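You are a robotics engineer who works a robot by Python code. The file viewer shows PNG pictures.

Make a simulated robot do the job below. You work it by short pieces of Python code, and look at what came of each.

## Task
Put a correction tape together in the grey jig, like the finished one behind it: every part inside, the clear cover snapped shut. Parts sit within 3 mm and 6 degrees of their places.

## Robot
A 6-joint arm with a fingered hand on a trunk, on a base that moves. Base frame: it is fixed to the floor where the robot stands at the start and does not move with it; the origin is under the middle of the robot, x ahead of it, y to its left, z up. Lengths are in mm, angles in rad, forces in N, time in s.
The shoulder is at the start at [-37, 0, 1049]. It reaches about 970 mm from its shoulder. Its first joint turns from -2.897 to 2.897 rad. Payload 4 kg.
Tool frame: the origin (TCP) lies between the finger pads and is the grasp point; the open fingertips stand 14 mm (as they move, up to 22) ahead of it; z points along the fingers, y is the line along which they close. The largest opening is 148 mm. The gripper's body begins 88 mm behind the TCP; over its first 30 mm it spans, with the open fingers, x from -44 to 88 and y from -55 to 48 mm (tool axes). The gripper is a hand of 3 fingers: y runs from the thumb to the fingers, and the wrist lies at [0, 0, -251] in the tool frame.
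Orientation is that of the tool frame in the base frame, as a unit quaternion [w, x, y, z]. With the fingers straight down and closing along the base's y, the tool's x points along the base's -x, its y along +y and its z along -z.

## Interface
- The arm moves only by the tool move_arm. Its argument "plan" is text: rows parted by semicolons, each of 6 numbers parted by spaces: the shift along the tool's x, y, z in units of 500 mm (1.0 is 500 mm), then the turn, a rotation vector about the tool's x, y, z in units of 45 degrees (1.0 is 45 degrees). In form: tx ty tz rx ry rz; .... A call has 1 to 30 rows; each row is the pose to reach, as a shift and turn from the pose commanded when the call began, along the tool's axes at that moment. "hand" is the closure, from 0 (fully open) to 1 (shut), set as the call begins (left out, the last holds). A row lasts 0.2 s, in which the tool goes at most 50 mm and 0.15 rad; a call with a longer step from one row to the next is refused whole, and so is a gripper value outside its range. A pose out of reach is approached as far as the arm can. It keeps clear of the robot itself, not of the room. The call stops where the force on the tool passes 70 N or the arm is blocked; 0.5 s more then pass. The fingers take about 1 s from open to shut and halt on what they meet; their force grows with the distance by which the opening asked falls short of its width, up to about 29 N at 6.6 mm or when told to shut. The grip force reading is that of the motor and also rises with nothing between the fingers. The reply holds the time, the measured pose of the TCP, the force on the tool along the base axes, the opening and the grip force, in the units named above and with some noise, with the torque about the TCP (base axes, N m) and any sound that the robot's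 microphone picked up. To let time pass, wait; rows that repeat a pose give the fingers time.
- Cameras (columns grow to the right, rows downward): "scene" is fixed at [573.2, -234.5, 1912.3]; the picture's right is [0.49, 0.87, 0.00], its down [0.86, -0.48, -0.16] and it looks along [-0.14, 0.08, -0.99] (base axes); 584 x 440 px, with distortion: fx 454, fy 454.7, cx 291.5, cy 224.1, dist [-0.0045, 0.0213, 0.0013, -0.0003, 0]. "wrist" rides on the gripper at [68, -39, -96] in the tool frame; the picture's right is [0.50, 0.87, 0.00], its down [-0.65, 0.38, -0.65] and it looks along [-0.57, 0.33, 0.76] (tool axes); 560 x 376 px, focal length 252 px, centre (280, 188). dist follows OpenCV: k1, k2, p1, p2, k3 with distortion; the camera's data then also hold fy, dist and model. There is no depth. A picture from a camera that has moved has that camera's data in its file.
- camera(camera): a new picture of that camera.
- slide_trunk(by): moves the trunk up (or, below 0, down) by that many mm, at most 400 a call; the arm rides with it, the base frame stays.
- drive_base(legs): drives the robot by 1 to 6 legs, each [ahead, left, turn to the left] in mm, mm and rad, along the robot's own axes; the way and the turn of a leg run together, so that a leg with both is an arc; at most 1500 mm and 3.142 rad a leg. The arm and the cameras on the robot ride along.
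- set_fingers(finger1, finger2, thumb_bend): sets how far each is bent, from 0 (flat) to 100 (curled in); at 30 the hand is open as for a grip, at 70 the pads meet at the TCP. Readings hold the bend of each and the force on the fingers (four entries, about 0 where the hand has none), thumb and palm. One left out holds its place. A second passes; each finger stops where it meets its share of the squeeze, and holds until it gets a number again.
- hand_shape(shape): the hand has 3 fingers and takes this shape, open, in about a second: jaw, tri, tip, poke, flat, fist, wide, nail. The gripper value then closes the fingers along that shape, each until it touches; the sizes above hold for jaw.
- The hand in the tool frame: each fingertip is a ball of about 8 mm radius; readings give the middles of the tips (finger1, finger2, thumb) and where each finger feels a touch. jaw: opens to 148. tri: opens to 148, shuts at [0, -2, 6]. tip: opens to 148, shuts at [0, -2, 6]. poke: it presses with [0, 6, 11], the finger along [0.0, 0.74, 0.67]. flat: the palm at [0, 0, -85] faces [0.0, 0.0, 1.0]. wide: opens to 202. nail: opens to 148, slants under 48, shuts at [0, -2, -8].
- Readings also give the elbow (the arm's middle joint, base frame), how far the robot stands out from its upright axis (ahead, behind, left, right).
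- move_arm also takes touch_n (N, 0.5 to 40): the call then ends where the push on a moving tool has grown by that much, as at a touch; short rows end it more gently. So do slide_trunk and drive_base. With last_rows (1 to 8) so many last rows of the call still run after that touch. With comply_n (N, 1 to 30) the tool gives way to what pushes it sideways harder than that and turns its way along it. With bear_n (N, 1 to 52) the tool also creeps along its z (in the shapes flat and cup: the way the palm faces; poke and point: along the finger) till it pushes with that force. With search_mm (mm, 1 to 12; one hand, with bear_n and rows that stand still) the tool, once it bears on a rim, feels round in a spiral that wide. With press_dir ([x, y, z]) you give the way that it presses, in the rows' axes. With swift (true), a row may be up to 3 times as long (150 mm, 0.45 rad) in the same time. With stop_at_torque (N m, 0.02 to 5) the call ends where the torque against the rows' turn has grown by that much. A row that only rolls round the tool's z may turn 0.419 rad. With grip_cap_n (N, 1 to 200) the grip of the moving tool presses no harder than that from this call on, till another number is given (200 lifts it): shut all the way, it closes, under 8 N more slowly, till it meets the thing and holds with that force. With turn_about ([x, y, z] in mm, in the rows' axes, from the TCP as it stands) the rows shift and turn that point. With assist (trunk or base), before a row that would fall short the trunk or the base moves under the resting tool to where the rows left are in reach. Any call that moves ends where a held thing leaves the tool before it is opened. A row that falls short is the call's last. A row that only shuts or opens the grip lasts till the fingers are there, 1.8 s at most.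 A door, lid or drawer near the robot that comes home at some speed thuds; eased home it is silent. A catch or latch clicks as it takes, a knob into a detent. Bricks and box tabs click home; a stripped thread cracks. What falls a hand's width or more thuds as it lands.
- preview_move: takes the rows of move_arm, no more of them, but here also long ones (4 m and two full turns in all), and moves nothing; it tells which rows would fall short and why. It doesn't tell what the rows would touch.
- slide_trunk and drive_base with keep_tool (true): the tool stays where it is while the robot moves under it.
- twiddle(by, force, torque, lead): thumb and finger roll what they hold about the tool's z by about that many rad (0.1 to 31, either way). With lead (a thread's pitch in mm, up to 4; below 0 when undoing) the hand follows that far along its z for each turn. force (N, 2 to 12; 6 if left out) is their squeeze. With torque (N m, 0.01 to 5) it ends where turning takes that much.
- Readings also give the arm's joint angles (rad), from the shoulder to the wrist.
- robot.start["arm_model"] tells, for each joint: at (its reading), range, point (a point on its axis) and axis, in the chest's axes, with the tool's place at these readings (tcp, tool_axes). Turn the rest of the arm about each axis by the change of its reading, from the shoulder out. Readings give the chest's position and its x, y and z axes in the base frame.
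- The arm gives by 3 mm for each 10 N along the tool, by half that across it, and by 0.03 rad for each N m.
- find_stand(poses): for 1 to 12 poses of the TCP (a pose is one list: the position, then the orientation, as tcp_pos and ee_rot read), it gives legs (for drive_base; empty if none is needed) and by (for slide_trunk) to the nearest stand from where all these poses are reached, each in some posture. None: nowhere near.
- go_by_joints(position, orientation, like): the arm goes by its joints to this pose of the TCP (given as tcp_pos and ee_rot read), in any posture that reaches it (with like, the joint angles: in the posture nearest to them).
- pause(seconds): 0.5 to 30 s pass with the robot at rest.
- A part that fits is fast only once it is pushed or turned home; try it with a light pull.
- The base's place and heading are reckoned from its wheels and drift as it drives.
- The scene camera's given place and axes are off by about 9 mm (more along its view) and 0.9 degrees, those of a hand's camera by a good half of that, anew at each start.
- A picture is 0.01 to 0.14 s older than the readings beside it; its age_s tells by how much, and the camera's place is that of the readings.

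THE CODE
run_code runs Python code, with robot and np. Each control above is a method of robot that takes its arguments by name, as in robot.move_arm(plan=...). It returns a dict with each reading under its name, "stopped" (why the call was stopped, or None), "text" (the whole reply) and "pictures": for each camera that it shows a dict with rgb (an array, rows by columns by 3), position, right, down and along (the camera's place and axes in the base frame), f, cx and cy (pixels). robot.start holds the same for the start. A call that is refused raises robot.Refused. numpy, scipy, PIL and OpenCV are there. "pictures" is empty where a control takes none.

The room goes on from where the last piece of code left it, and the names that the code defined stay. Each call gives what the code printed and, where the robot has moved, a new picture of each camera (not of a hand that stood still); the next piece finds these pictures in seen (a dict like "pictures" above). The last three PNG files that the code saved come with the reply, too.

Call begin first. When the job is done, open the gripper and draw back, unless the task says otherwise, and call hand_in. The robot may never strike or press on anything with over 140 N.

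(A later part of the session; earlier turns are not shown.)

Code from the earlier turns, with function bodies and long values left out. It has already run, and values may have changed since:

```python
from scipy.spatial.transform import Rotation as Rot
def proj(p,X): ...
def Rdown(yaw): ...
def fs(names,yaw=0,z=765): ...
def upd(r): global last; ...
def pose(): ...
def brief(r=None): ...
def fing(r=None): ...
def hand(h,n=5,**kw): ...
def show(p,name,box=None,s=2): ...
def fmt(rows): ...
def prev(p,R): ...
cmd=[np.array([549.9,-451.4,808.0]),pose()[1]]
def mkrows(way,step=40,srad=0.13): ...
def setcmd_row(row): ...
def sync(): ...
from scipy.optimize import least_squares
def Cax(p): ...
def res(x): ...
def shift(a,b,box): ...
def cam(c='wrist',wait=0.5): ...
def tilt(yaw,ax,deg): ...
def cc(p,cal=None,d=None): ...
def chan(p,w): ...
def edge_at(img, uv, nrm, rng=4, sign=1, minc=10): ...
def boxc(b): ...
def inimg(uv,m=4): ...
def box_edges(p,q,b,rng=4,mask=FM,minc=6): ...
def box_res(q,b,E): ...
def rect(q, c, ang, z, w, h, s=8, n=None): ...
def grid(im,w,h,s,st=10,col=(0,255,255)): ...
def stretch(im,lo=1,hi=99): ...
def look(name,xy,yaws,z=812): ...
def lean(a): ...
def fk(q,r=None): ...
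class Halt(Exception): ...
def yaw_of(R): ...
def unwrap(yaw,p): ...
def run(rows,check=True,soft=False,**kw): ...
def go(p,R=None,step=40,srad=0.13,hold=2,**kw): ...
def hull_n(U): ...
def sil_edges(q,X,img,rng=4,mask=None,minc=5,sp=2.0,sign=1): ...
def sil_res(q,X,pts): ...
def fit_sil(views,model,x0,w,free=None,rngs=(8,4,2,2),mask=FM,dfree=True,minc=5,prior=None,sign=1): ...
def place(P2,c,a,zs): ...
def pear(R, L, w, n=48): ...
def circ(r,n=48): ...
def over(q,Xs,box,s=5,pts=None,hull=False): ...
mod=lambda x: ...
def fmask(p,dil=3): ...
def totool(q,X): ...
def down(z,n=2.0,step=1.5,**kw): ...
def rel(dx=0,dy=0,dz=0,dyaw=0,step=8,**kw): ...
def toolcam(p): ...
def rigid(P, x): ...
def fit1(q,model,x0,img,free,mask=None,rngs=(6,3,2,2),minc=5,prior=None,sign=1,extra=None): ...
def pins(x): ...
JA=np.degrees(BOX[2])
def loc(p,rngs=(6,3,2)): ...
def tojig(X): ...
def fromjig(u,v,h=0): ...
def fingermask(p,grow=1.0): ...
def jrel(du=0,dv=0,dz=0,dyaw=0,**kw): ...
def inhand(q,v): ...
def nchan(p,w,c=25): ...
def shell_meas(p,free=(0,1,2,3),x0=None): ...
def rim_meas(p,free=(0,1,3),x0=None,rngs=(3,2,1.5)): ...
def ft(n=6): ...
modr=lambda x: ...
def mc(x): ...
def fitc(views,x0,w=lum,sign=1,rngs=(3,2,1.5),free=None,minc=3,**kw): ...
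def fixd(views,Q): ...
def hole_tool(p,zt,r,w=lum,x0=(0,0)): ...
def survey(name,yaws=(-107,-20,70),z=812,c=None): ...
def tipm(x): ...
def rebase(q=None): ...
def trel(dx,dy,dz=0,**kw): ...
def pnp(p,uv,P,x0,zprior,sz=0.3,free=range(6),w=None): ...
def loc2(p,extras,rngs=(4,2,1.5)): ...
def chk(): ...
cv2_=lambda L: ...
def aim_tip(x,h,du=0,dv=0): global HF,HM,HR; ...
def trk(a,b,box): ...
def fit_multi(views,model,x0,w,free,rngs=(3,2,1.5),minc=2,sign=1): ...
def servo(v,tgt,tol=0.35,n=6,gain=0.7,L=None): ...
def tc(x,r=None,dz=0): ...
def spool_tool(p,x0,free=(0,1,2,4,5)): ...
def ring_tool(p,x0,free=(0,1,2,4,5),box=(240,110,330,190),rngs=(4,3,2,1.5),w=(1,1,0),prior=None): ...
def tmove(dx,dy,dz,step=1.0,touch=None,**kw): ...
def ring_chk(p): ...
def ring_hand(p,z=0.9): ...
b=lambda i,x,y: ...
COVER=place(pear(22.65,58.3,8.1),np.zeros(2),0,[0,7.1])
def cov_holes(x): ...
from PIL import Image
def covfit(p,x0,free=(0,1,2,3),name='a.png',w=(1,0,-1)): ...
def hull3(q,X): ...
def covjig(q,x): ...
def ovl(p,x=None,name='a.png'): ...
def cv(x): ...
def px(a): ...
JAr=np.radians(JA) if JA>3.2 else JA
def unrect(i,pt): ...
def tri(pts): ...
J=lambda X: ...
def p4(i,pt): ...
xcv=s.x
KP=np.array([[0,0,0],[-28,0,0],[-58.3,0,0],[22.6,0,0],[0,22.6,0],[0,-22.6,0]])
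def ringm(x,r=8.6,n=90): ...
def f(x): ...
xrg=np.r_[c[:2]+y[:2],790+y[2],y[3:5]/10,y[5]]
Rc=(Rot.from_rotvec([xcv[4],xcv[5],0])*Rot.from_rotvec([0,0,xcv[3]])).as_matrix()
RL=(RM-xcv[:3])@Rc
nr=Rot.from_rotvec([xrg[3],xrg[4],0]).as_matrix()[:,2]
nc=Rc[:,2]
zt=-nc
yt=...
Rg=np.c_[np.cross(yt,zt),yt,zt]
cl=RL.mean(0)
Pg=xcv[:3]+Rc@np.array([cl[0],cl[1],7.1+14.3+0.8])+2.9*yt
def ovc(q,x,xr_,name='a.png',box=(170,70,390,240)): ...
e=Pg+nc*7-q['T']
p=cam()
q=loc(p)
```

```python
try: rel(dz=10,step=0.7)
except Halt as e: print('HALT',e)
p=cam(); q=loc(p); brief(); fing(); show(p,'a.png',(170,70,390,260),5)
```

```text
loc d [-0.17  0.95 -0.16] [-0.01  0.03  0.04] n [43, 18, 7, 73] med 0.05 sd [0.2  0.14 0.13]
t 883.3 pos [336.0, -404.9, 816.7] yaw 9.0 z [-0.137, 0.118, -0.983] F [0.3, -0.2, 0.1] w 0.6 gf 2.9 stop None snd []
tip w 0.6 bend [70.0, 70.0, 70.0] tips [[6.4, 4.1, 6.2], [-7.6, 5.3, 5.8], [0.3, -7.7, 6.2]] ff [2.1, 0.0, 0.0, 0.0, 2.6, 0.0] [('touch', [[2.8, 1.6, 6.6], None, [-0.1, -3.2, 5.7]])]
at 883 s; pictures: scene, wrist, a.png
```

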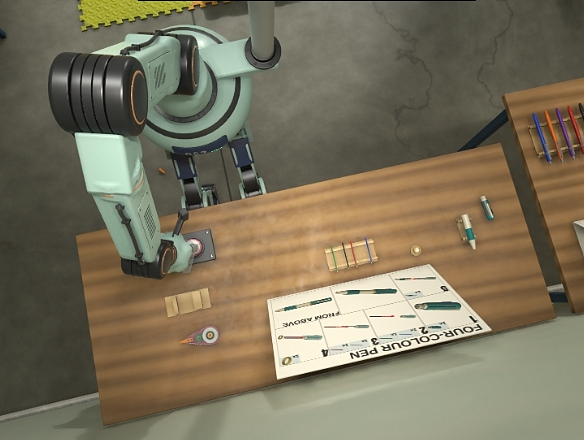

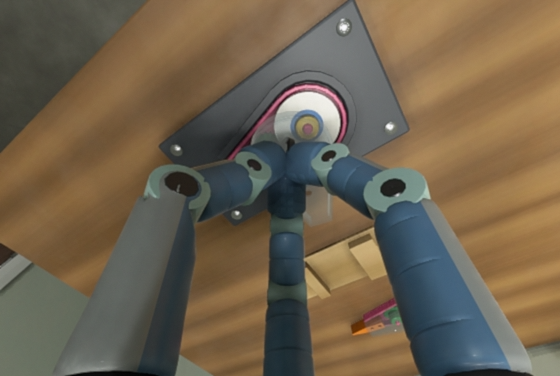

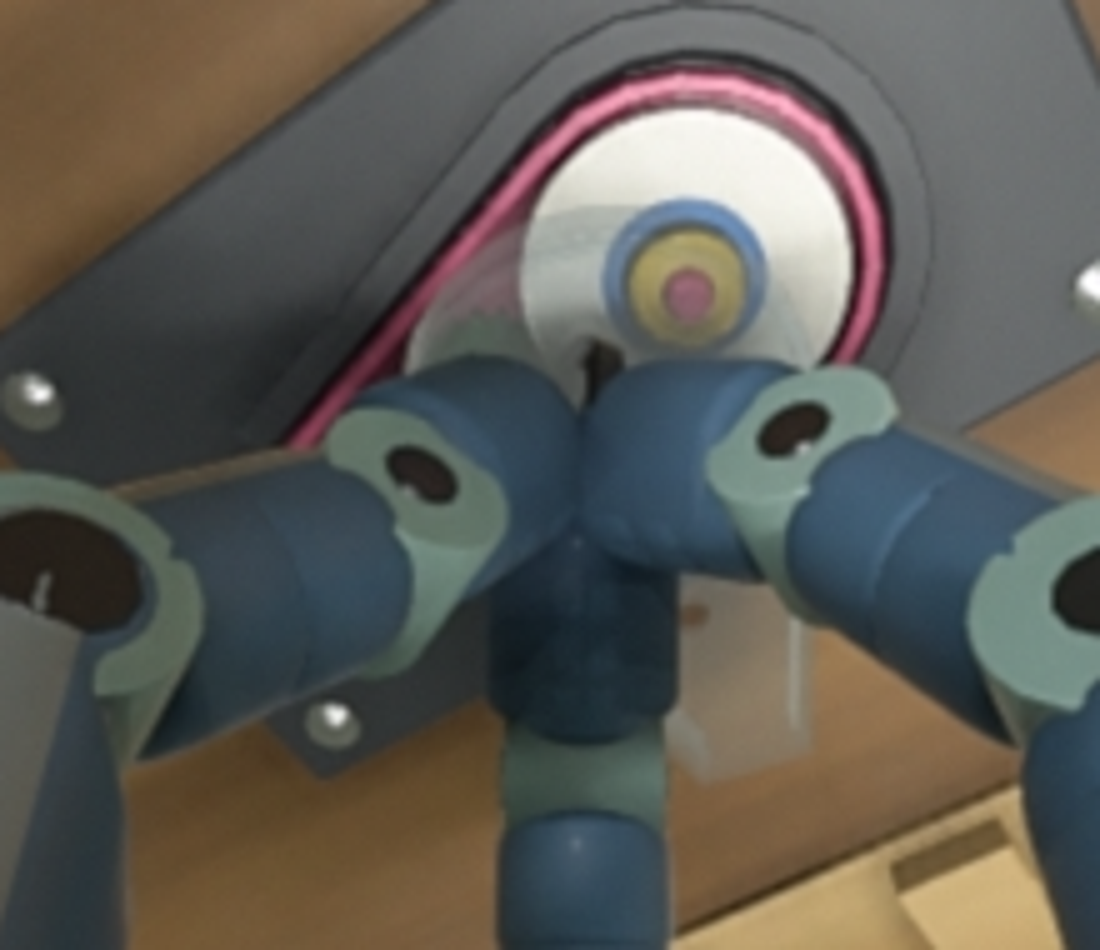

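```python
tb=fromjig(-70.5,-116.5); Rn=Rdown(12)
Tb=np.r_[tb[:2],0]-Rn@np.array([1.1,-1.6,0]); Tb[2]=811
try:
    rel(dz=3,step=1.0)
    mid=(cmd[0]+Tb)/2; mid[2]=816
    go(mid,Rn,step=4,srad=0.015); fing()
    go(Tb,Rn,step=4,srad=0.02)
except Halt as e: print('HALT',e)
p=cam(); brief(); fing(); 
try: q=loc(p)
except Exception as e: q=cc(p)
print(J(q['T'])); show(p,'a.png',(170,70,390,260),5)
```

```text
tip w 0.7 bend [70.0, 70.0, 70.0] tips [[6.4, 4.1, 6.2], [-7.6, 5.3, 5.8], [0.3, -7.7, 6.2]] ff [2.4, 0.1, 0.0, 0.1, 2.6, 0.0] [('touch', [[3.1, 1.0, 5.2], None, [0.2, -3.7, 5.6]])]
t 892.4 pos [428.2, -487.1, 811.1] yaw 12.2 z [0.002, -0.001, -1.0] F [-0.4, -0.1, 0.3] w 0.7 gf 2.7 stop None snd []
tip w 0.7 bend [70.0, 70.0, 70.0] tips [[6.4, 4.1, 6.2], [-6.7, 3.1, 4.6], [0.3, -7.7, 6.2]] ff [2.3, 0.1, 0.0, 0.1, 2.6, 0.0] [('touch', [[2.7, 1.2, 5.1], None, [1.6, -4.0, 6.2]])]
  loc d [ 1.83  0.05 -0.07] [ 0. -0. -0.] n [5, 5] med 0.04 sd [0.2  0.27 0.67]
[ -70.7 -119.7  811.2]
at 892 s; pictures: scene, wrist, a.png
```

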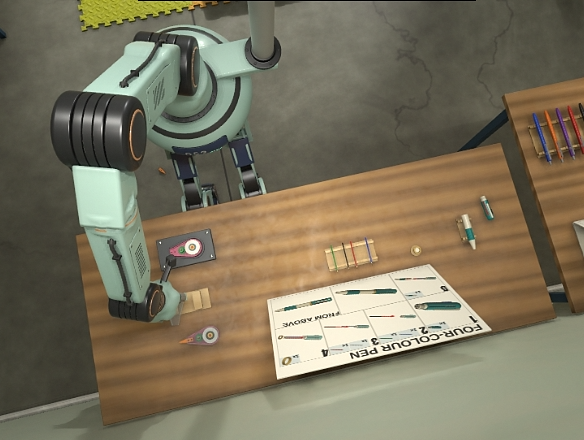

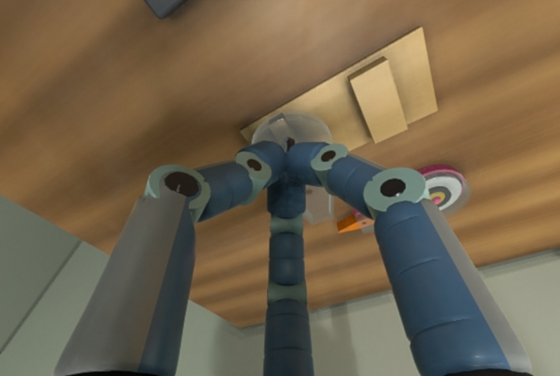

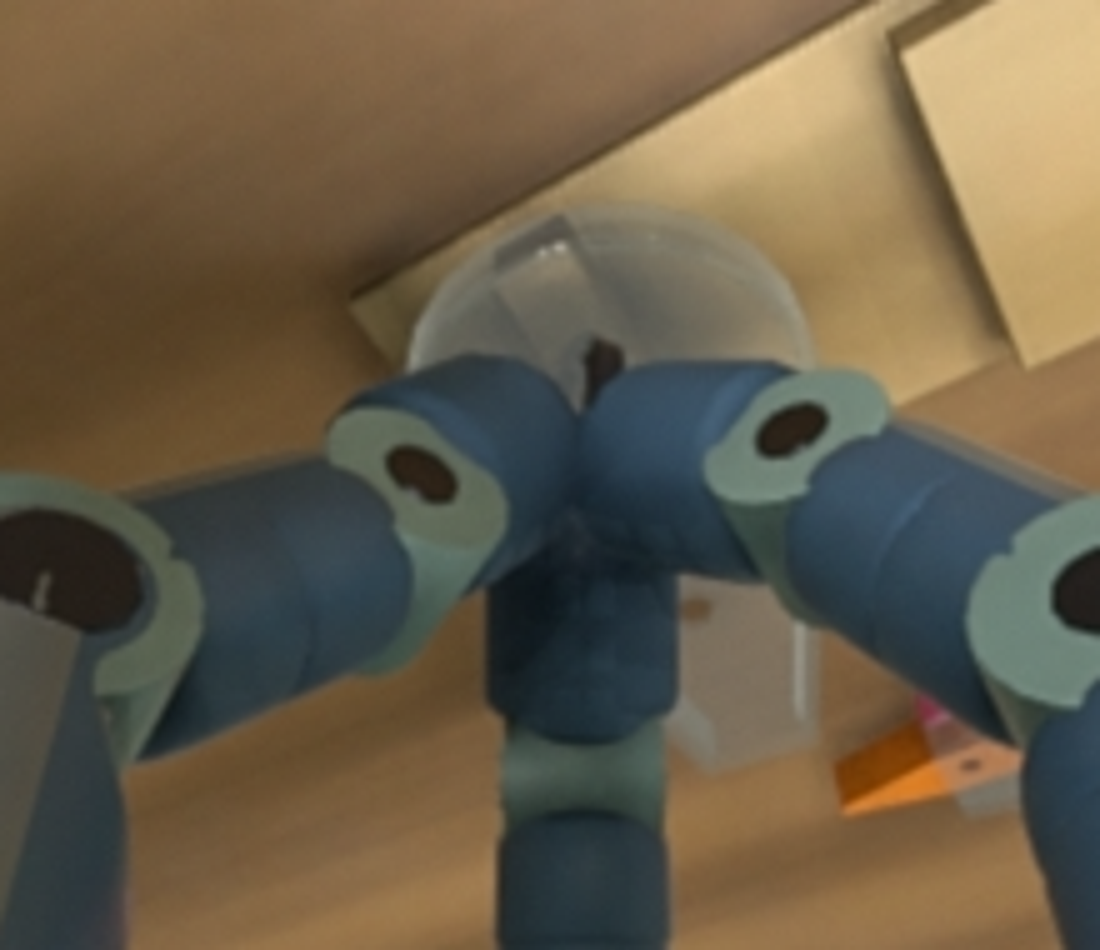

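```python
def p5(a,box=(170,70),s=5): return np.array(a,float)/s+box-0.5
def onz(q,uv,z):
    uv=np.atleast_2d(uv); d=q['along']+np.outer((uv[:,0]-q['cx'])/q['f'],q['right'])+np.outer((uv[:,1]-q['cy'])/q['f'],q['down'])
    return q['position']+d*((z-q['position'][2])/d[:,2])[:,None]
p.pop('d',None); q=cc(p)
print('narrow',[J(v) for v in onz(q,p5([(500,282),(572,238)]),770.7)],'wide',[J(v) for v in onz(q,p5([(903,50),(1027,368)]),770.7)])
E=p5([(620,203),(500,240),(412,350),(740,240),(812,345),(820,650),(818,740),(715,772),(668,735),(770,756)]); hs=p5([(696,608)]); rg=p5([(604,345)])
def f(x):
    X=rigid(COVER,x); h=proj(q,rigid(np.array([[-28,0,6.5]]),x))
    tl=totool(q,rigid(np.array([[4.55,3.84,17.5]]),x))[0]
    return np.r_[sil_res(q,X,E),(h[0]-hs[0])*2,(tl[1]+1.5)*1,(tl[2]-5.7)*0.5]
s=least_squares(f,np.r_[q['T']+[-5,-2,-23],JAr+np.radians(80),0,0],x_scale='jac'); xh=s.x
print(s.cost,np.degrees(xh[3:])-[JA,0,0],[J(v).tolist() for v in rigid(KP,xh)],'ring bot',J(rigid(np.array([[4.7,3.8,-2.2]]),xh)[0]))
Image.fromarray(over(q,cov_holes(xh)+[rigid(COVER[:50],xh),rigid(COVER[50:],xh),rigid(RL,xh)],(170,70,390,260),5)).save('a.png')
```

```text
narrow [array([ -75.2, -107.5,  770.7]), array([ -65.2, -107.1,  770.7])] wide [array([ -25.3, -106.7,  770.7]), array([ -25.4, -150.7,  770.7])]
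1.2941776021571172 [81.91 -2.6   3.69] [[-67.9, -119.2, 786.5], [-71.9, -146.9, 785.4], [-76.2, -176.8, 784.2], [-64.7, -96.8, 787.4], [-90.2, -116.0, 788.1], [-45.6, -122.3, 785.0]] ring bot [ -71.1 -113.9  784.8]
at 892 s; pictures: a.png
```

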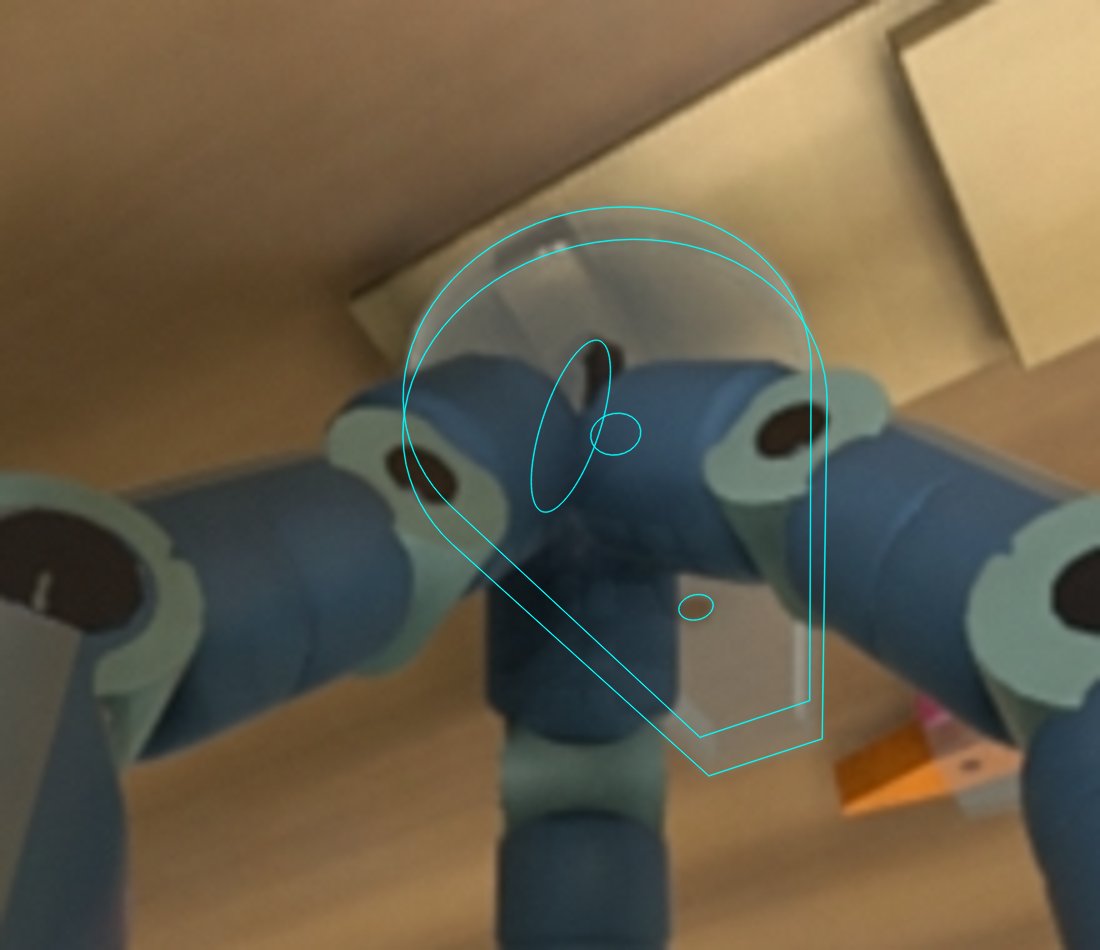

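```python
jrel(0.7,-2,-8,step=2)
r=down(793,2.5,0.6); fing()
p=cam(); brief(); fing(); show(p,'a.png',(170,70,390,260),5)
```

```text
down: [430.2, -486.0, 794.5] [0.0, -0.5, 0.3] stopped in row 17: the force on the tool changed by as much as was asked; the commanded pose now lies on the row's line, as far along as the tool got
tip w 1.4 bend [71.0, 70.0, 70.0] tips [[5.6, 2.8, 5.0], [-5.7, 3.7, 5.6], [0.0, -8.8, 5.2]] ff [2.7, 2.2, 0.0, 0.0, 2.9, 0.1] [('touch', [[3.2, 0.4, 4.9], [-3.2, 1.9, 6.1], [1.1, -4.8, 5.9]])]
t 898.5 pos [430.2, -486.0, 794.5] yaw 12.2 z [0.002, -0.001, -1.0] F [0.5, -0.3, -0.1] w 1.4 gf 2.2 stop None snd []
tip w 1.4 bend [71.0, 70.0, 70.0] tips [[5.6, 2.8, 5.0], [-5.7, 3.7, 5.6], [0.0, -8.8, 5.2]] ff [2.8, 2.3, 0.1, 0.0, 2.9, 0.1] [('touch', [[2.7, 0.2, 5.8], [-2.8, 0.8, 5.6], [0.3, -4.8, 5.7]])]
at 899 s; pictures: scene, wrist, a.png
```

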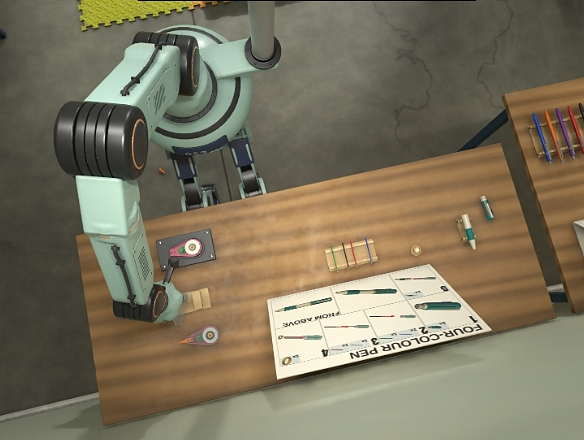

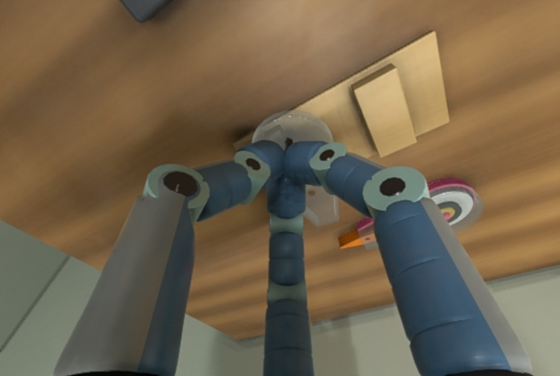

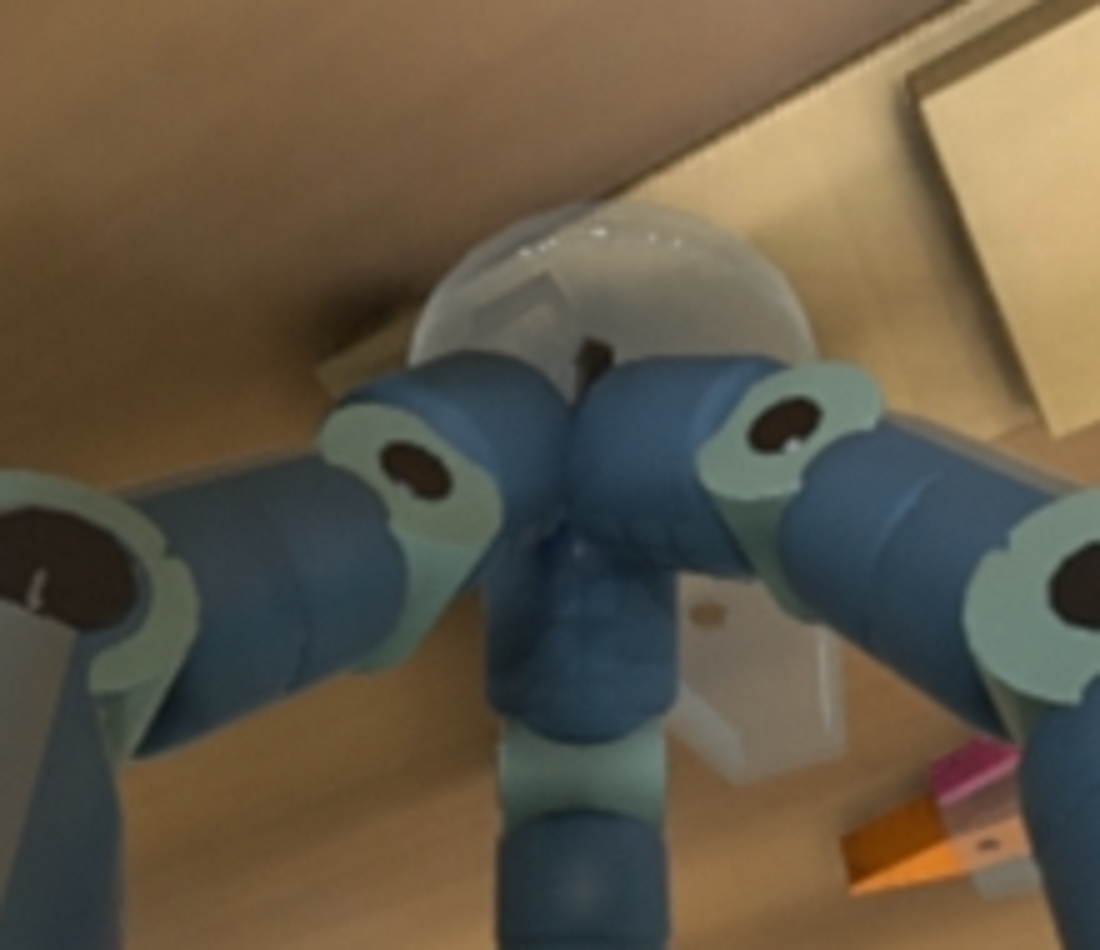

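```python
r=hand(0.87,8); brief(); fing()
p=cam(); brief(); fing(); show(p,'a.png',(170,70,390,260),5)
```

```text
t 900.9 pos [430.2, -486.1, 794.5] yaw 12.2 z [0.002, -0.001, -1.0] F [-0.1, 0.2, 1.0] w 19.5 gf 0.1 stop None snd []
tip w 19.5 bend [65.0, 65.0, 65.0] tips [[15.0, 8.8, 5.6], [-15.2, 10.0, 5.3], [-0.7, -18.2, 5.7]] ff [0.2, 0.0, 0.1, 0.1, 0.4, 0.0] [('touch', [None, None, [-0.3, -18.9, 15.7]])]
t 901.5 pos [430.2, -486.1, 794.5] yaw 12.2 z [0.002, -0.001, -1.0] F [0.3, -0.2, 0.1] w 19.5 gf 0.0 stop None snd []
tip w 19.5 bend [65.0, 65.0, 65.0] tips [[15.0, 8.8, 5.6], [-15.2, 10.0, 5.3], [-0.7, -18.2, 5.7]] ff [0.3, 0.0, 0.0, 0.0, 0.5, 0.0] [('touch', [None, None, [0.3, -19.0, 14.7]])]
at 901 s; pictures: scene, wrist, a.png
```

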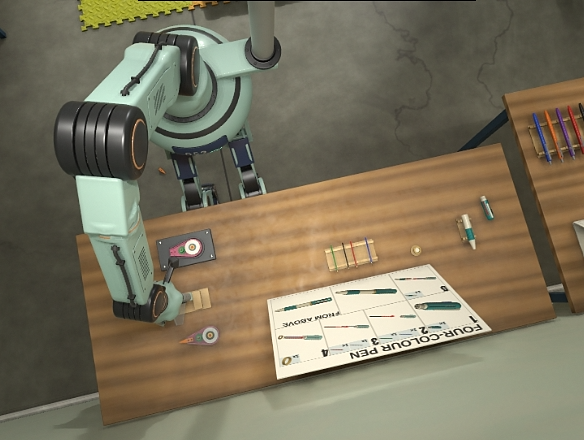

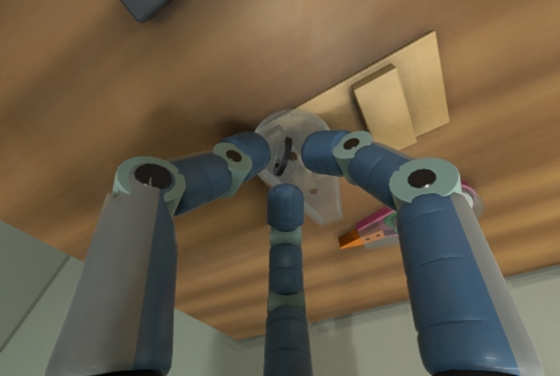

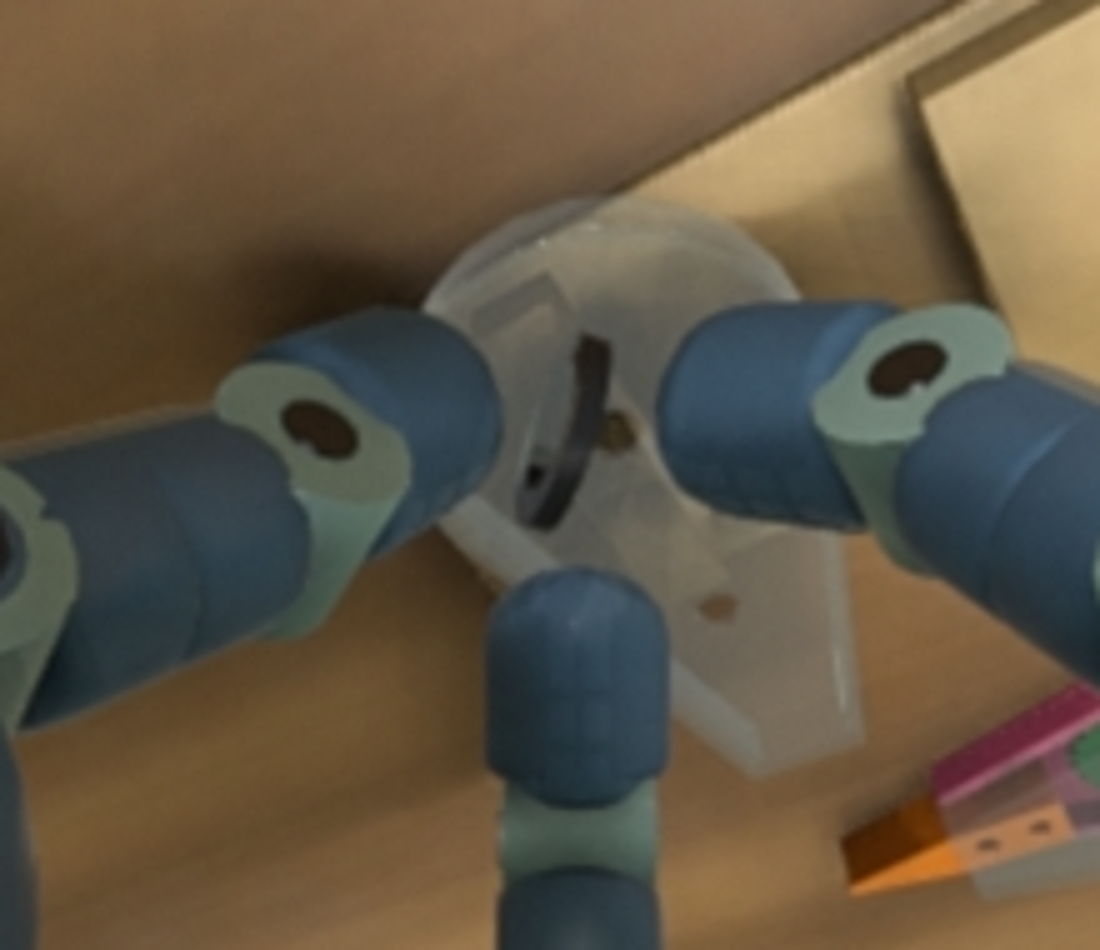

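```python
r=hand(0.92,8,grip_cap_n=10); brief(); fing()
def push(dz,step=0.5):
    c=cmd[0].copy(); c[2]-=dz; rows=mkrows([(c,cmd[1])],step)
    r=upd(robot.move_arm(plan=fmt(rows+[rows[-1]]*3)))
    if r['stopped']: print(r['text']); sync()
    else: setcmd_row(rows[-1])
    print('cmd z %.1f'%cmd[0][2],r['tcp_pos'],r.get('mean force'),r['finger forces'],r['fingertips'],[l for l in r['text'].split('\n') if 'sound' in l or 'click' in l])
    return r
for i in range(3): r=push(1.5)
p=cam(); brief(); fing(); show(p,'a.png',(170,70,390,260),5)
```

```text
t 902.4 pos [430.2, -486.1, 794.3] yaw 12.2 z [0.002, -0.001, -1.0] F [0.4, 0.3, 0.8] w 14.2 gf 10.1 stop stopped in row 1: the held thing left the tool; the commanded pose is now the measured one snd []
tip w 14.2 bend [71.0, 71.0, 66.0] tips [[7.4, 3.9, 2.8], [-7.0, 3.7, 2.9], [-0.1, -10.2, 3.2]] ff [2.5, 0.0, 0.0, 0.1, 2.7, 0.0] [('touch', [[4.5, 0.4, 2.8], None, [1.2, -3.0, 2.9]])]
cmd z 793.0 [431.8, -486.3, 794.0] [-0.17, -0.3, 0.83] [0.4, 0.0, 0.1, 0.0, 1.6, 0.0] [[8.6, 5.0, 3.7], [-9.6, 4.2, 3.3], [-0.3, -11.4, 5.1]] []
cmd z 791.5 [431.8, -486.4, 794.3] [-0.04, -0.13, 4.8] [1.9, 0.0, 0.1, 0.0, 3.6, 0.0] [[9.2, 4.9, 4.9], [-10.7, 6.4, 4.9], [-0.3, -11.4, 5.1]] []
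cmd z 790.0 [431.9, -486.5, 794.2] [-0.56, -0.07, 7.17] [3.5, 0.1, 0.0, 0.0, 5.1, 0.0] [[8.5, 5.4, 4.8], [-10.7, 6.4, 4.9], [-0.3, -11.4, 5.1]] []
t 907.5 pos [431.9, -486.5, 794.2] yaw 12.2 z [0.002, -0.001, -1.0] F [0.2, -1.0, 6.5] w 9.8 gf 0.7 stop None snd []
tip w 9.8 bend [70.0, 68.0, 67.0] tips [[8.5, 5.4, 4.8], [-10.7, 6.4, 4.9], [-0.3, -11.4, 5.1]] ff [3.5, 0.0, 0.0, 0.1, 5.2, 0.0] [('touch', [[6.6, 4.7, 12.9], None, [4.4, -11.3, 13.5]])]
at 908 s; pictures: scene, wrist, a.png
```

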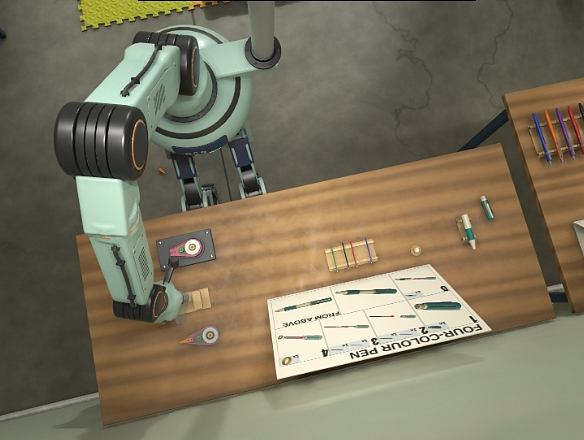

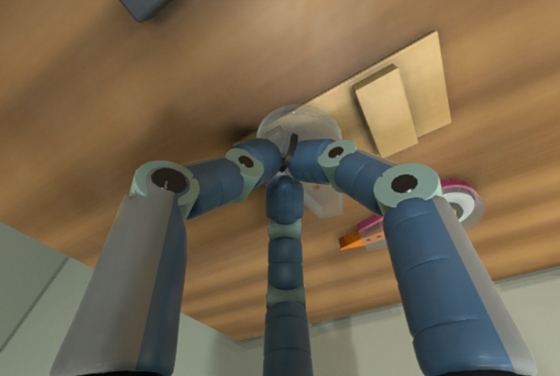

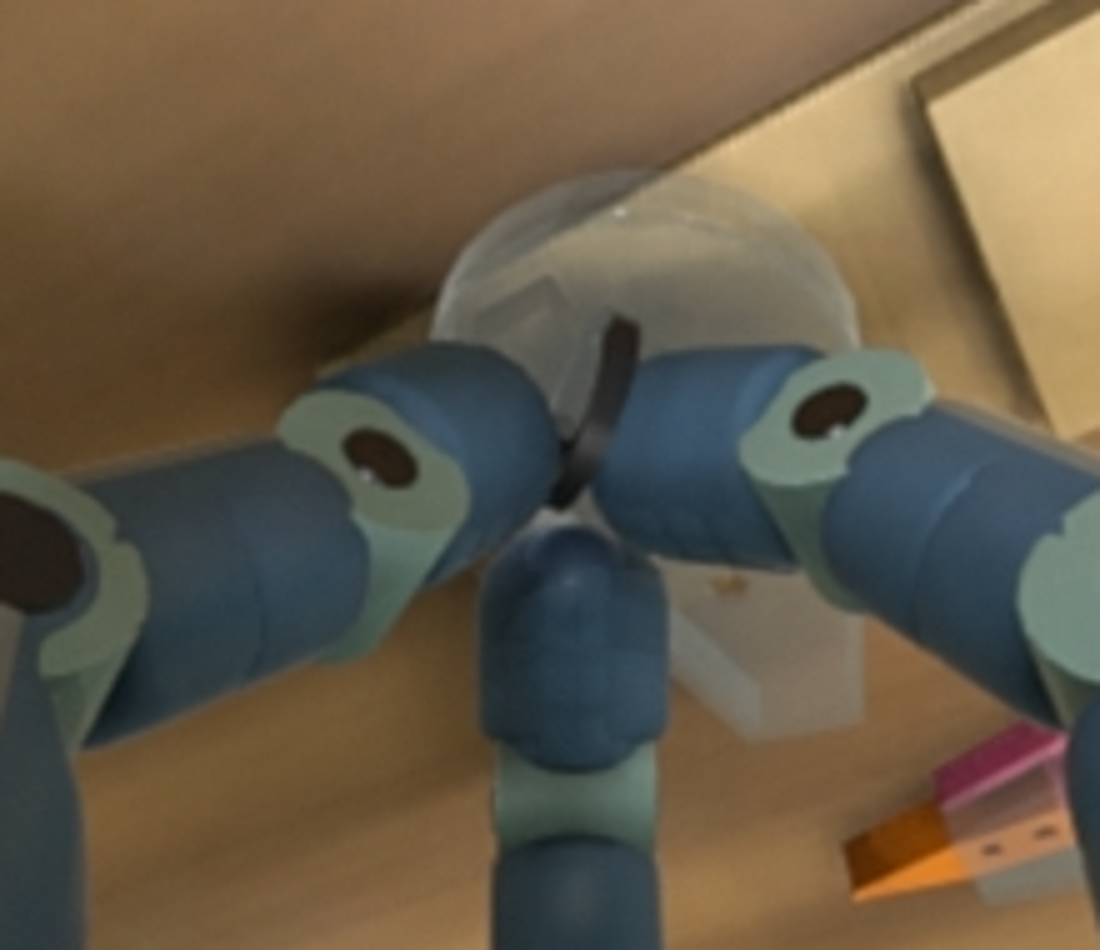

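```python
q=cc(p)
print('narrow',[J(v) for v in onz(q,p5([(487,340),(558,302)]),770.7)],'wide',[J(v) for v in onz(q,p5([(928,104),(1063,441)]),770.7)])
E=p5([(630,170),(520,200),(435,320),(770,210),(858,335),(865,630),(864,718),(750,745),(680,680),(810,732)]); hs=p5([(728,586)])
rgp=p5([(622,325),(615,380),(595,440),(565,495)])
def f(x):
    X=rigid(COVER,x); h=proj(q,rigid(np.array([[-28,0,6.5]]),x))
    Rr=(Rot.from_rotvec([x[4],x[5],0])).as_matrix(); tp=[(q['T']+q['Rt']@np.array(t)-x[:3])@Rr[:,2]-7.1 for t in ([6.6,4.7,13.2],[4.4,-11.3,13.5])]
    return np.r_[sil_res(q,X,E),(h[0]-hs[0])*2,tp]
s=least_squares(f,np.r_[q['T']+[-5,-2,-21],JAr+np.radians(85),0,0],x_scale='jac'); xh=s.x
print(s.cost,np.degrees(xh[3:])-[JA,0,0],[J(v).tolist() for v in rigid(KP,xh)],'ring bot',J(rigid(np.array([[4.7,3.8,-2.2]]),xh)[0]))
blk=np.array([np.r_[fromjig(u,v)[:2],770.7] for u,v in[(-75.2,-107.3),(-65.2,-107.3),(-65.2,-151.3),(-75.2,-151.3)]])
Image.fromarray(over(q,cov_holes(xh)+[rigid(COVER[:50],xh),rigid(COVER[50:],xh),rigid(RL,xh),blk],(170,70,390,260),5)).save('a.png')
```

```text
narrow [array([ -73.4, -108.5,  770.7]), array([ -64.7, -108.5,  770.7])] wide [array([ -24.8, -108.6,  770.7]), array([ -24.5, -152.7,  770.7])]
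2.627256116352806 [84.1   9.97  0.77] [[-60.4, -118.3, 773.9], [-63.1, -146.1, 771.7], [-66.0, -176.1, 769.3], [-58.2, -95.9, 775.7], [-82.6, -115.8, 770.4], [-38.2, -120.7, 777.4]] ring bot [ -63.3 -113.1  771.5]
at 908 s; pictures: a.png
```

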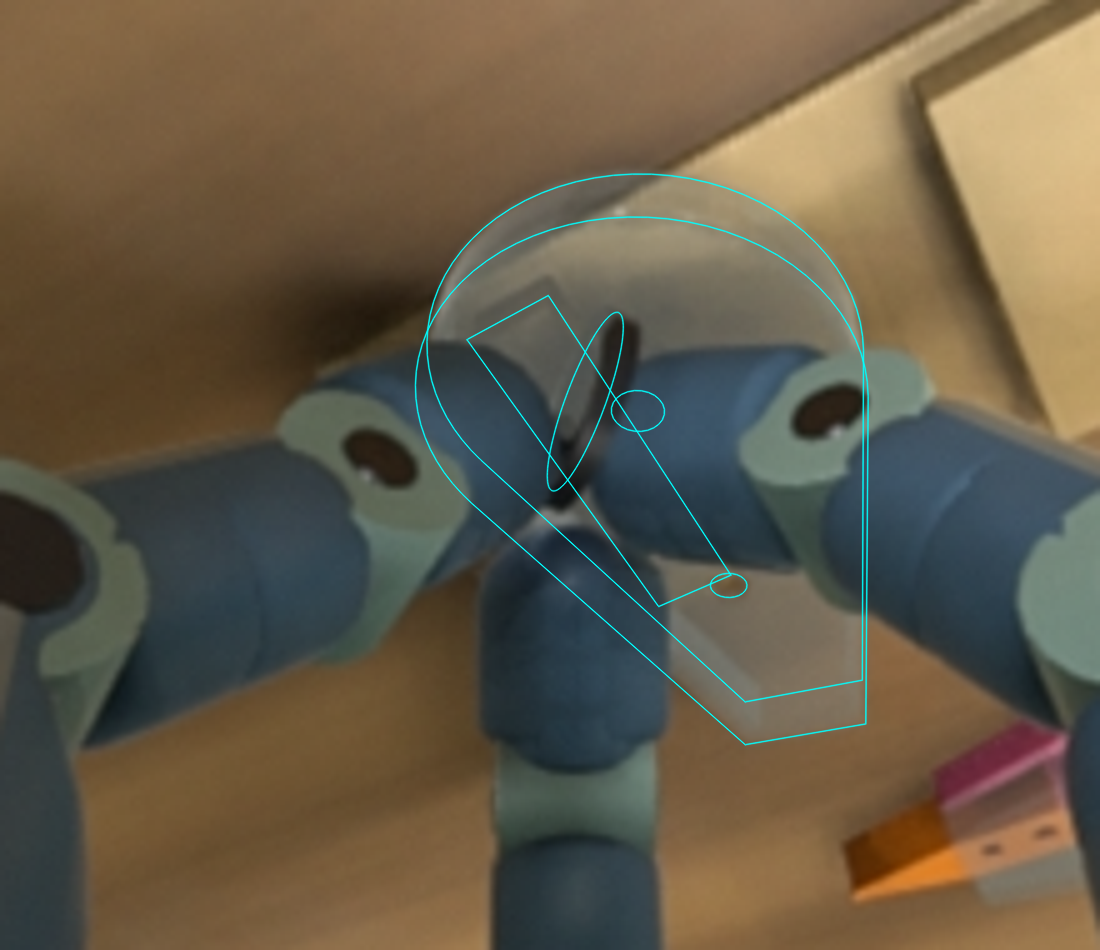

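```python
r=push(-4.5)
r=hand(0.87,8,grip_cap_n=2.5); brief(); fing()
p=cam(); brief(); fing(); show(p,'a.png',(170,70,390,260),5)
```

```text
time_s: 910.1
tcp_pos: [430.7, -486.6, 795.3]
ee_rot: [0.001, 0.628, 0.778, 0.0]
ft_force: [0.0, 0.1, 0.6]
mean force: [-0.11, -0.45, 0.06]
torque: [0.0, 0.01, -0.01]
gripper_width: 12.4
gripper_force: 0.1
shape: tip
bend: [67.0, 67.0, 67.0]
finger forces: [0.1, 0.0, 0.0, 0.1, 0.2, 0.1]
fingertips: [[12.0, 7.6, 5.8], [-12.5, 6.8, 5.9], [0.3, -14.8, 5.8]]
joint angles: [0.298, 0.501, 0.0, 1.909, 0.101, 0.56, -0.885]
elbow: [260.8, -356.6, 1316.4]
joints allow a turn about the tool's z of: [3.84, -2.094]
trunk travel left (down, up): [-201.0, 116.0]
robot x, y, heading: [67.0, -231.0, -0.292]
stands out: [479.0, 309.0, 356.0, 260.0]
chest position: [4.9, -212.7, 1053.9]
chest axes: [[0.9419, -0.2846, -0.1786], [0.2892, 0.9573, 0.0], [0.171, -0.0517, 0.9839]]
stops so far: 1, the hardest at 78 N
stopped in row 11: the held thing left the tool; the commanded pose is now the measured one
cmd z 795.3 [430.7, -486.6, 795.3] [-0.11, -0.45, 0.06] [0.1, 0.0, 0.0, 0.1, 0.2, 0.1] [[12.0, 7.6, 5.8], [-12.5, 6.8, 5.9], [0.3, -14.8, 5.8]] []
t 912.1 pos [430.7, -486.6, 795.2] yaw 12.2 z [0.002, -0.001, -1.0] F [0.3, 0.0, 0.1] w 19.5 gf 0.1 stop None snd []
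tip w 19.5 bend [65.0, 65.0, 65.0] tips [[13.9, 8.1, 6.3], [-14.7, 9.2, 6.2], [0.3, -17.9, 5.8]] ff [0.1, 0.0, 0.1, 0.0, 0.1, 0.0] []
t 912.6 pos [430.7, -486.6, 795.2] yaw 12.2 z [0.002, -0.001, -1.0] F [-0.8, -0.1, 0.4] w 19.5 gf 0.1 stop None snd []
tip w 19.5 bend [65.0, 65.0, 65.0] tips [[13.9, 8.1, 6.3], [-14.7, 9.2, 6.2], [0.3, -17.9, 5.8]] ff [0.0, 0.1, 0.0, 0.0, 0.0, 0.1] []
at 913 s; pictures: scene, wrist, a.png
```

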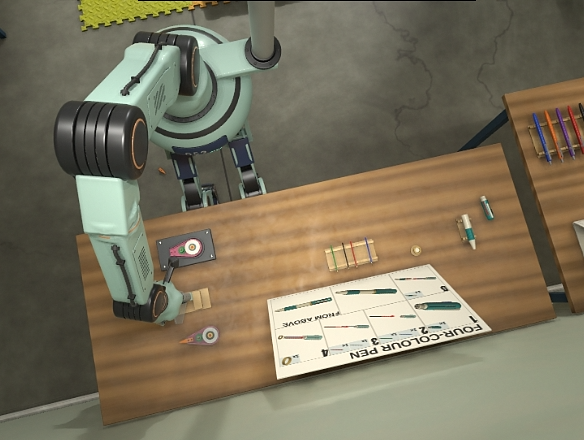

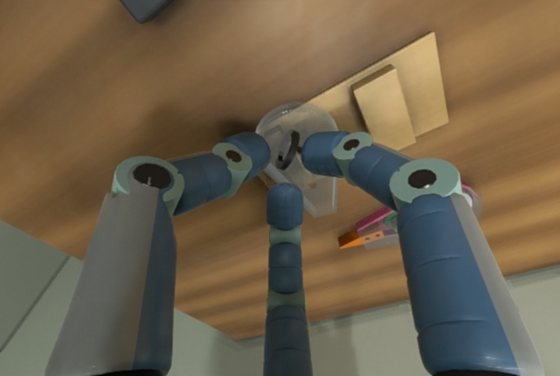

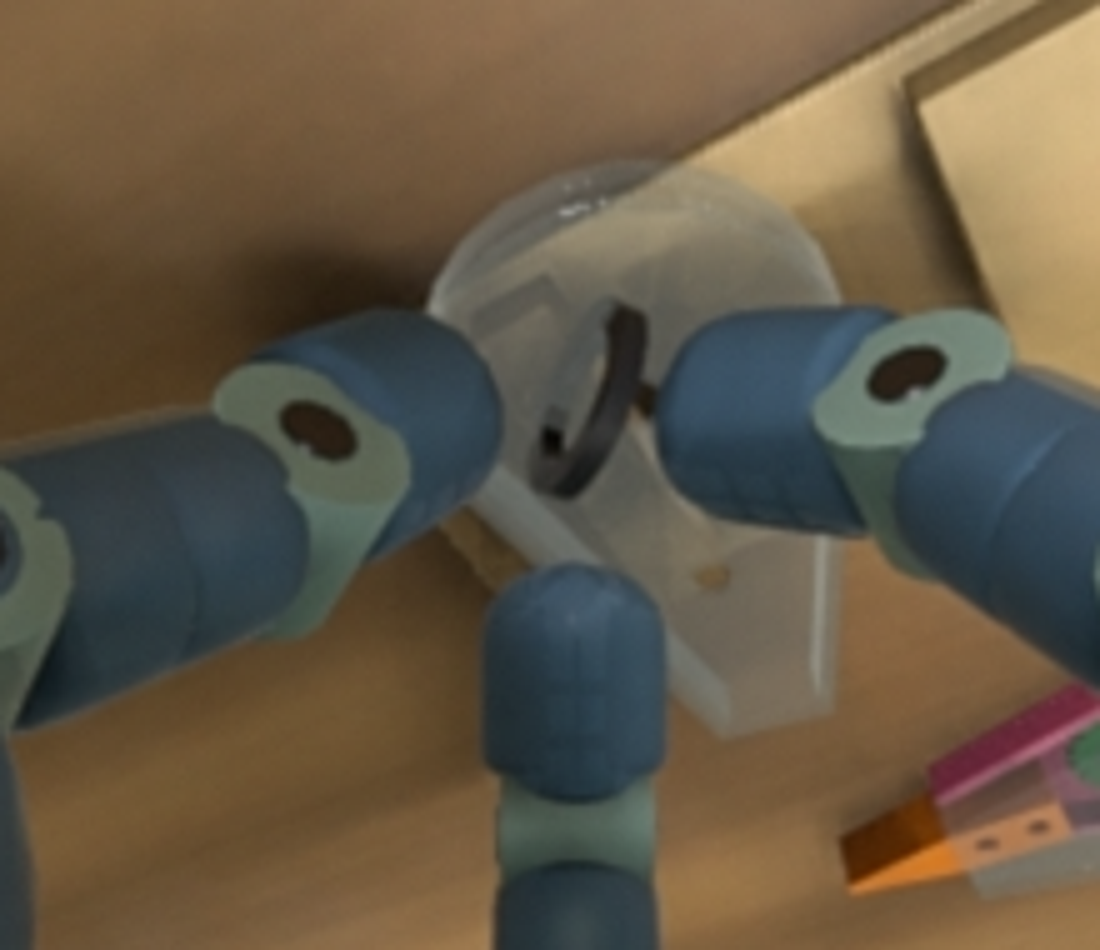

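```python
def fitman(q,sil,hs,bg=None,rgp=None,x0=None,pri=None):
    def f(x):
        X=rigid(COVER,x); h=proj(q,rigid(np.array([[-28,0,6.5],[0,0,6.5]]),x))
        out=[sil_res(q,X,p5(sil)),(h[0]-p5(hs))*2]
        if bg is not None: out.append((h[1]-p5(bg))*1)
        if rgp is not None:
            U=proj(q,rigid(RL4,x)); out.append([np.min(np.linalg.norm(U-a,axis=1)) for a in p5(rgp)])
        if pri: out.append(np.atleast_1d(pri(x)))
        return np.concatenate(out)
    s=least_squares(f,x0,x_scale=[1,1,1,.02,.02,.02],diff_step=None); x=s.x
    print('cost %.2f'%s.cost,np.degrees(x[3:])-[JA,0,0],[J(v).tolist() for v in rigid(KP,x)],'ring bot',J(rigid(np.array([[4.7,3.8,-2.2]]),x)[0]),'ring top in tool',totool(q,rigid(np.array([[4.34,3.86,17.8]]),x)))
    return x
RL4=(ringm(xrg,9.2,720)-xcv[:3])@Rc
q=cc(p)
print('narrow',[J(v) for v in onz(q,p5([(480,335),(556,300)]),770.7)],'wide',[J(v) for v in onz(q,p5([(918,106),(1057,443)]),770.7)])
xh=fitman(q,[(630,158),(520,188),(432,300),(770,200),(842,300),(840,600),(834,707),(724,740),(672,685),(475,515),(780,724)],(712,576),None,[(628,320),(625,370),(600,440),(570,482),(548,480),(551,440)],xh,pri=lambda x:(rigid(np.array([[4.7,3.8,-2.2]]),x)[0,2]-770.7)*1.0)
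Image.fromarray(over(q,cov_holes(xh)+[rigid(COVER[:50],xh),rigid(COVER[50:],xh),rigid(RL,xh),blk],(170,70,390,260),5)).save('a.png')
```

```text
narrow [array([ -73.9, -107.1,  770.7]), array([ -64.9, -107.7,  770.7])] wide [array([ -25.4, -107.7,  770.7]), array([ -24.7, -152.3,  770.7])]
cost 5.33 [81.87  2.11  5.  ] [[-61.4, -117.2, 772.7], [-65.3, -144.8, 770.0], [-69.6, -174.6, 767.1], [-58.2, -94.9, 774.8], [-83.8, -114.0, 772.7], [-39.0, -120.4, 772.6]] ring bot [ -64.5 -111.8  770.9] ring top in tool [[ 7.19 -3.09  4.42]]
at 913 s; pictures: a.png
```

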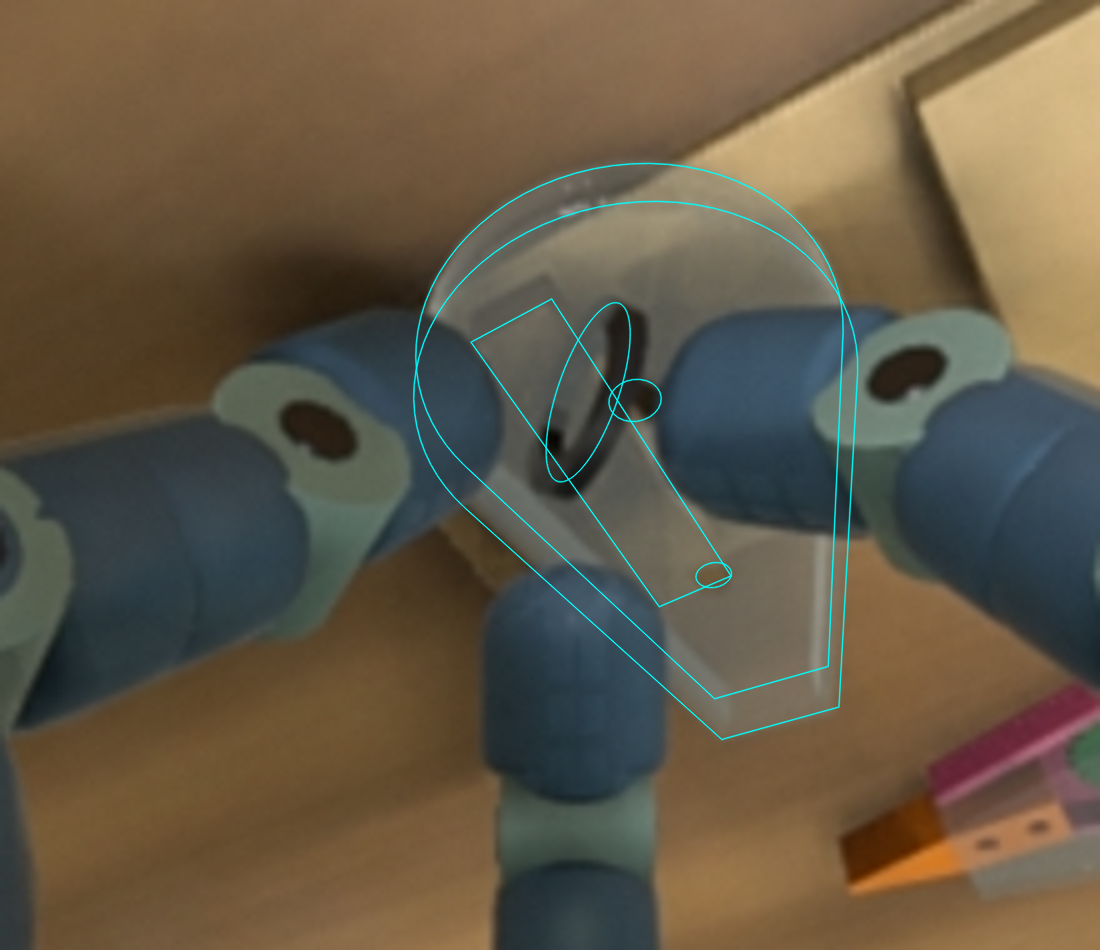

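```python
rel(dz=2.5,step=1); tmove(6,-0.5,0,step=1.5)
r=down(794.5,2.0,0.5); fing()
r=hand(1.0,8,grip_cap_n=2.5); brief(); fing()
p=cam(); brief(); fing(); show(p,'a.png',(170,70,390,260),5)
```

```text
down: [427.5, -479.9, 795.4] [-0.5, -0.6, 0.0] stopped in row 7: the force on the tool changed by as much as was asked; the commanded pose now lies on the row's line, as far along as the tool got
tip w 19.1 bend [65.0, 65.0, 65.0] tips [[13.9, 8.1, 6.3], [-14.7, 9.2, 6.2], [0.3, -17.9, 5.8]] ff [0.1, 0.2, 0.0, 0.1, 0.1, 0.0] []
t 919.0 pos [427.5, -479.9, 795.4] yaw 12.2 z [0.002, -0.001, -1.0] F [0.2, -0.7, 0.1] w 3.5 gf 0.0 stop stopped in row 5: the held thing left the tool; the commanded pose is now the measured one snd []
tip w 3.5 bend [69.0, 70.0, 69.0] tips [[9.3, 5.8, 6.9], [-6.7, 4.2, 5.8], [-0.1, -9.4, 5.5]] ff [0.6, 0.0, 0.0, 0.0, 1.1, 0.0] [('touch', [[7.6, 0.2, 6.6], None, [2.6, -5.3, 9.4]])]
t 919.7 pos [427.5, -480.1, 795.3] yaw 12.2 z [0.002, -0.001, -1.0] F [-0.5, -1.2, 0.2] w 2.0 gf 3.0 stop None snd []
tip w 2.0 bend [70.0, 71.0, 69.0] tips [[7.0, 3.9, 6.1], [-4.9, 2.0, 6.6], [-0.1, -9.4, 5.5]] ff [0.0, 0.0, 0.0, 0.0, 0.0, 0.0] []
at 920 s; pictures: scene, wrist, a.png
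```

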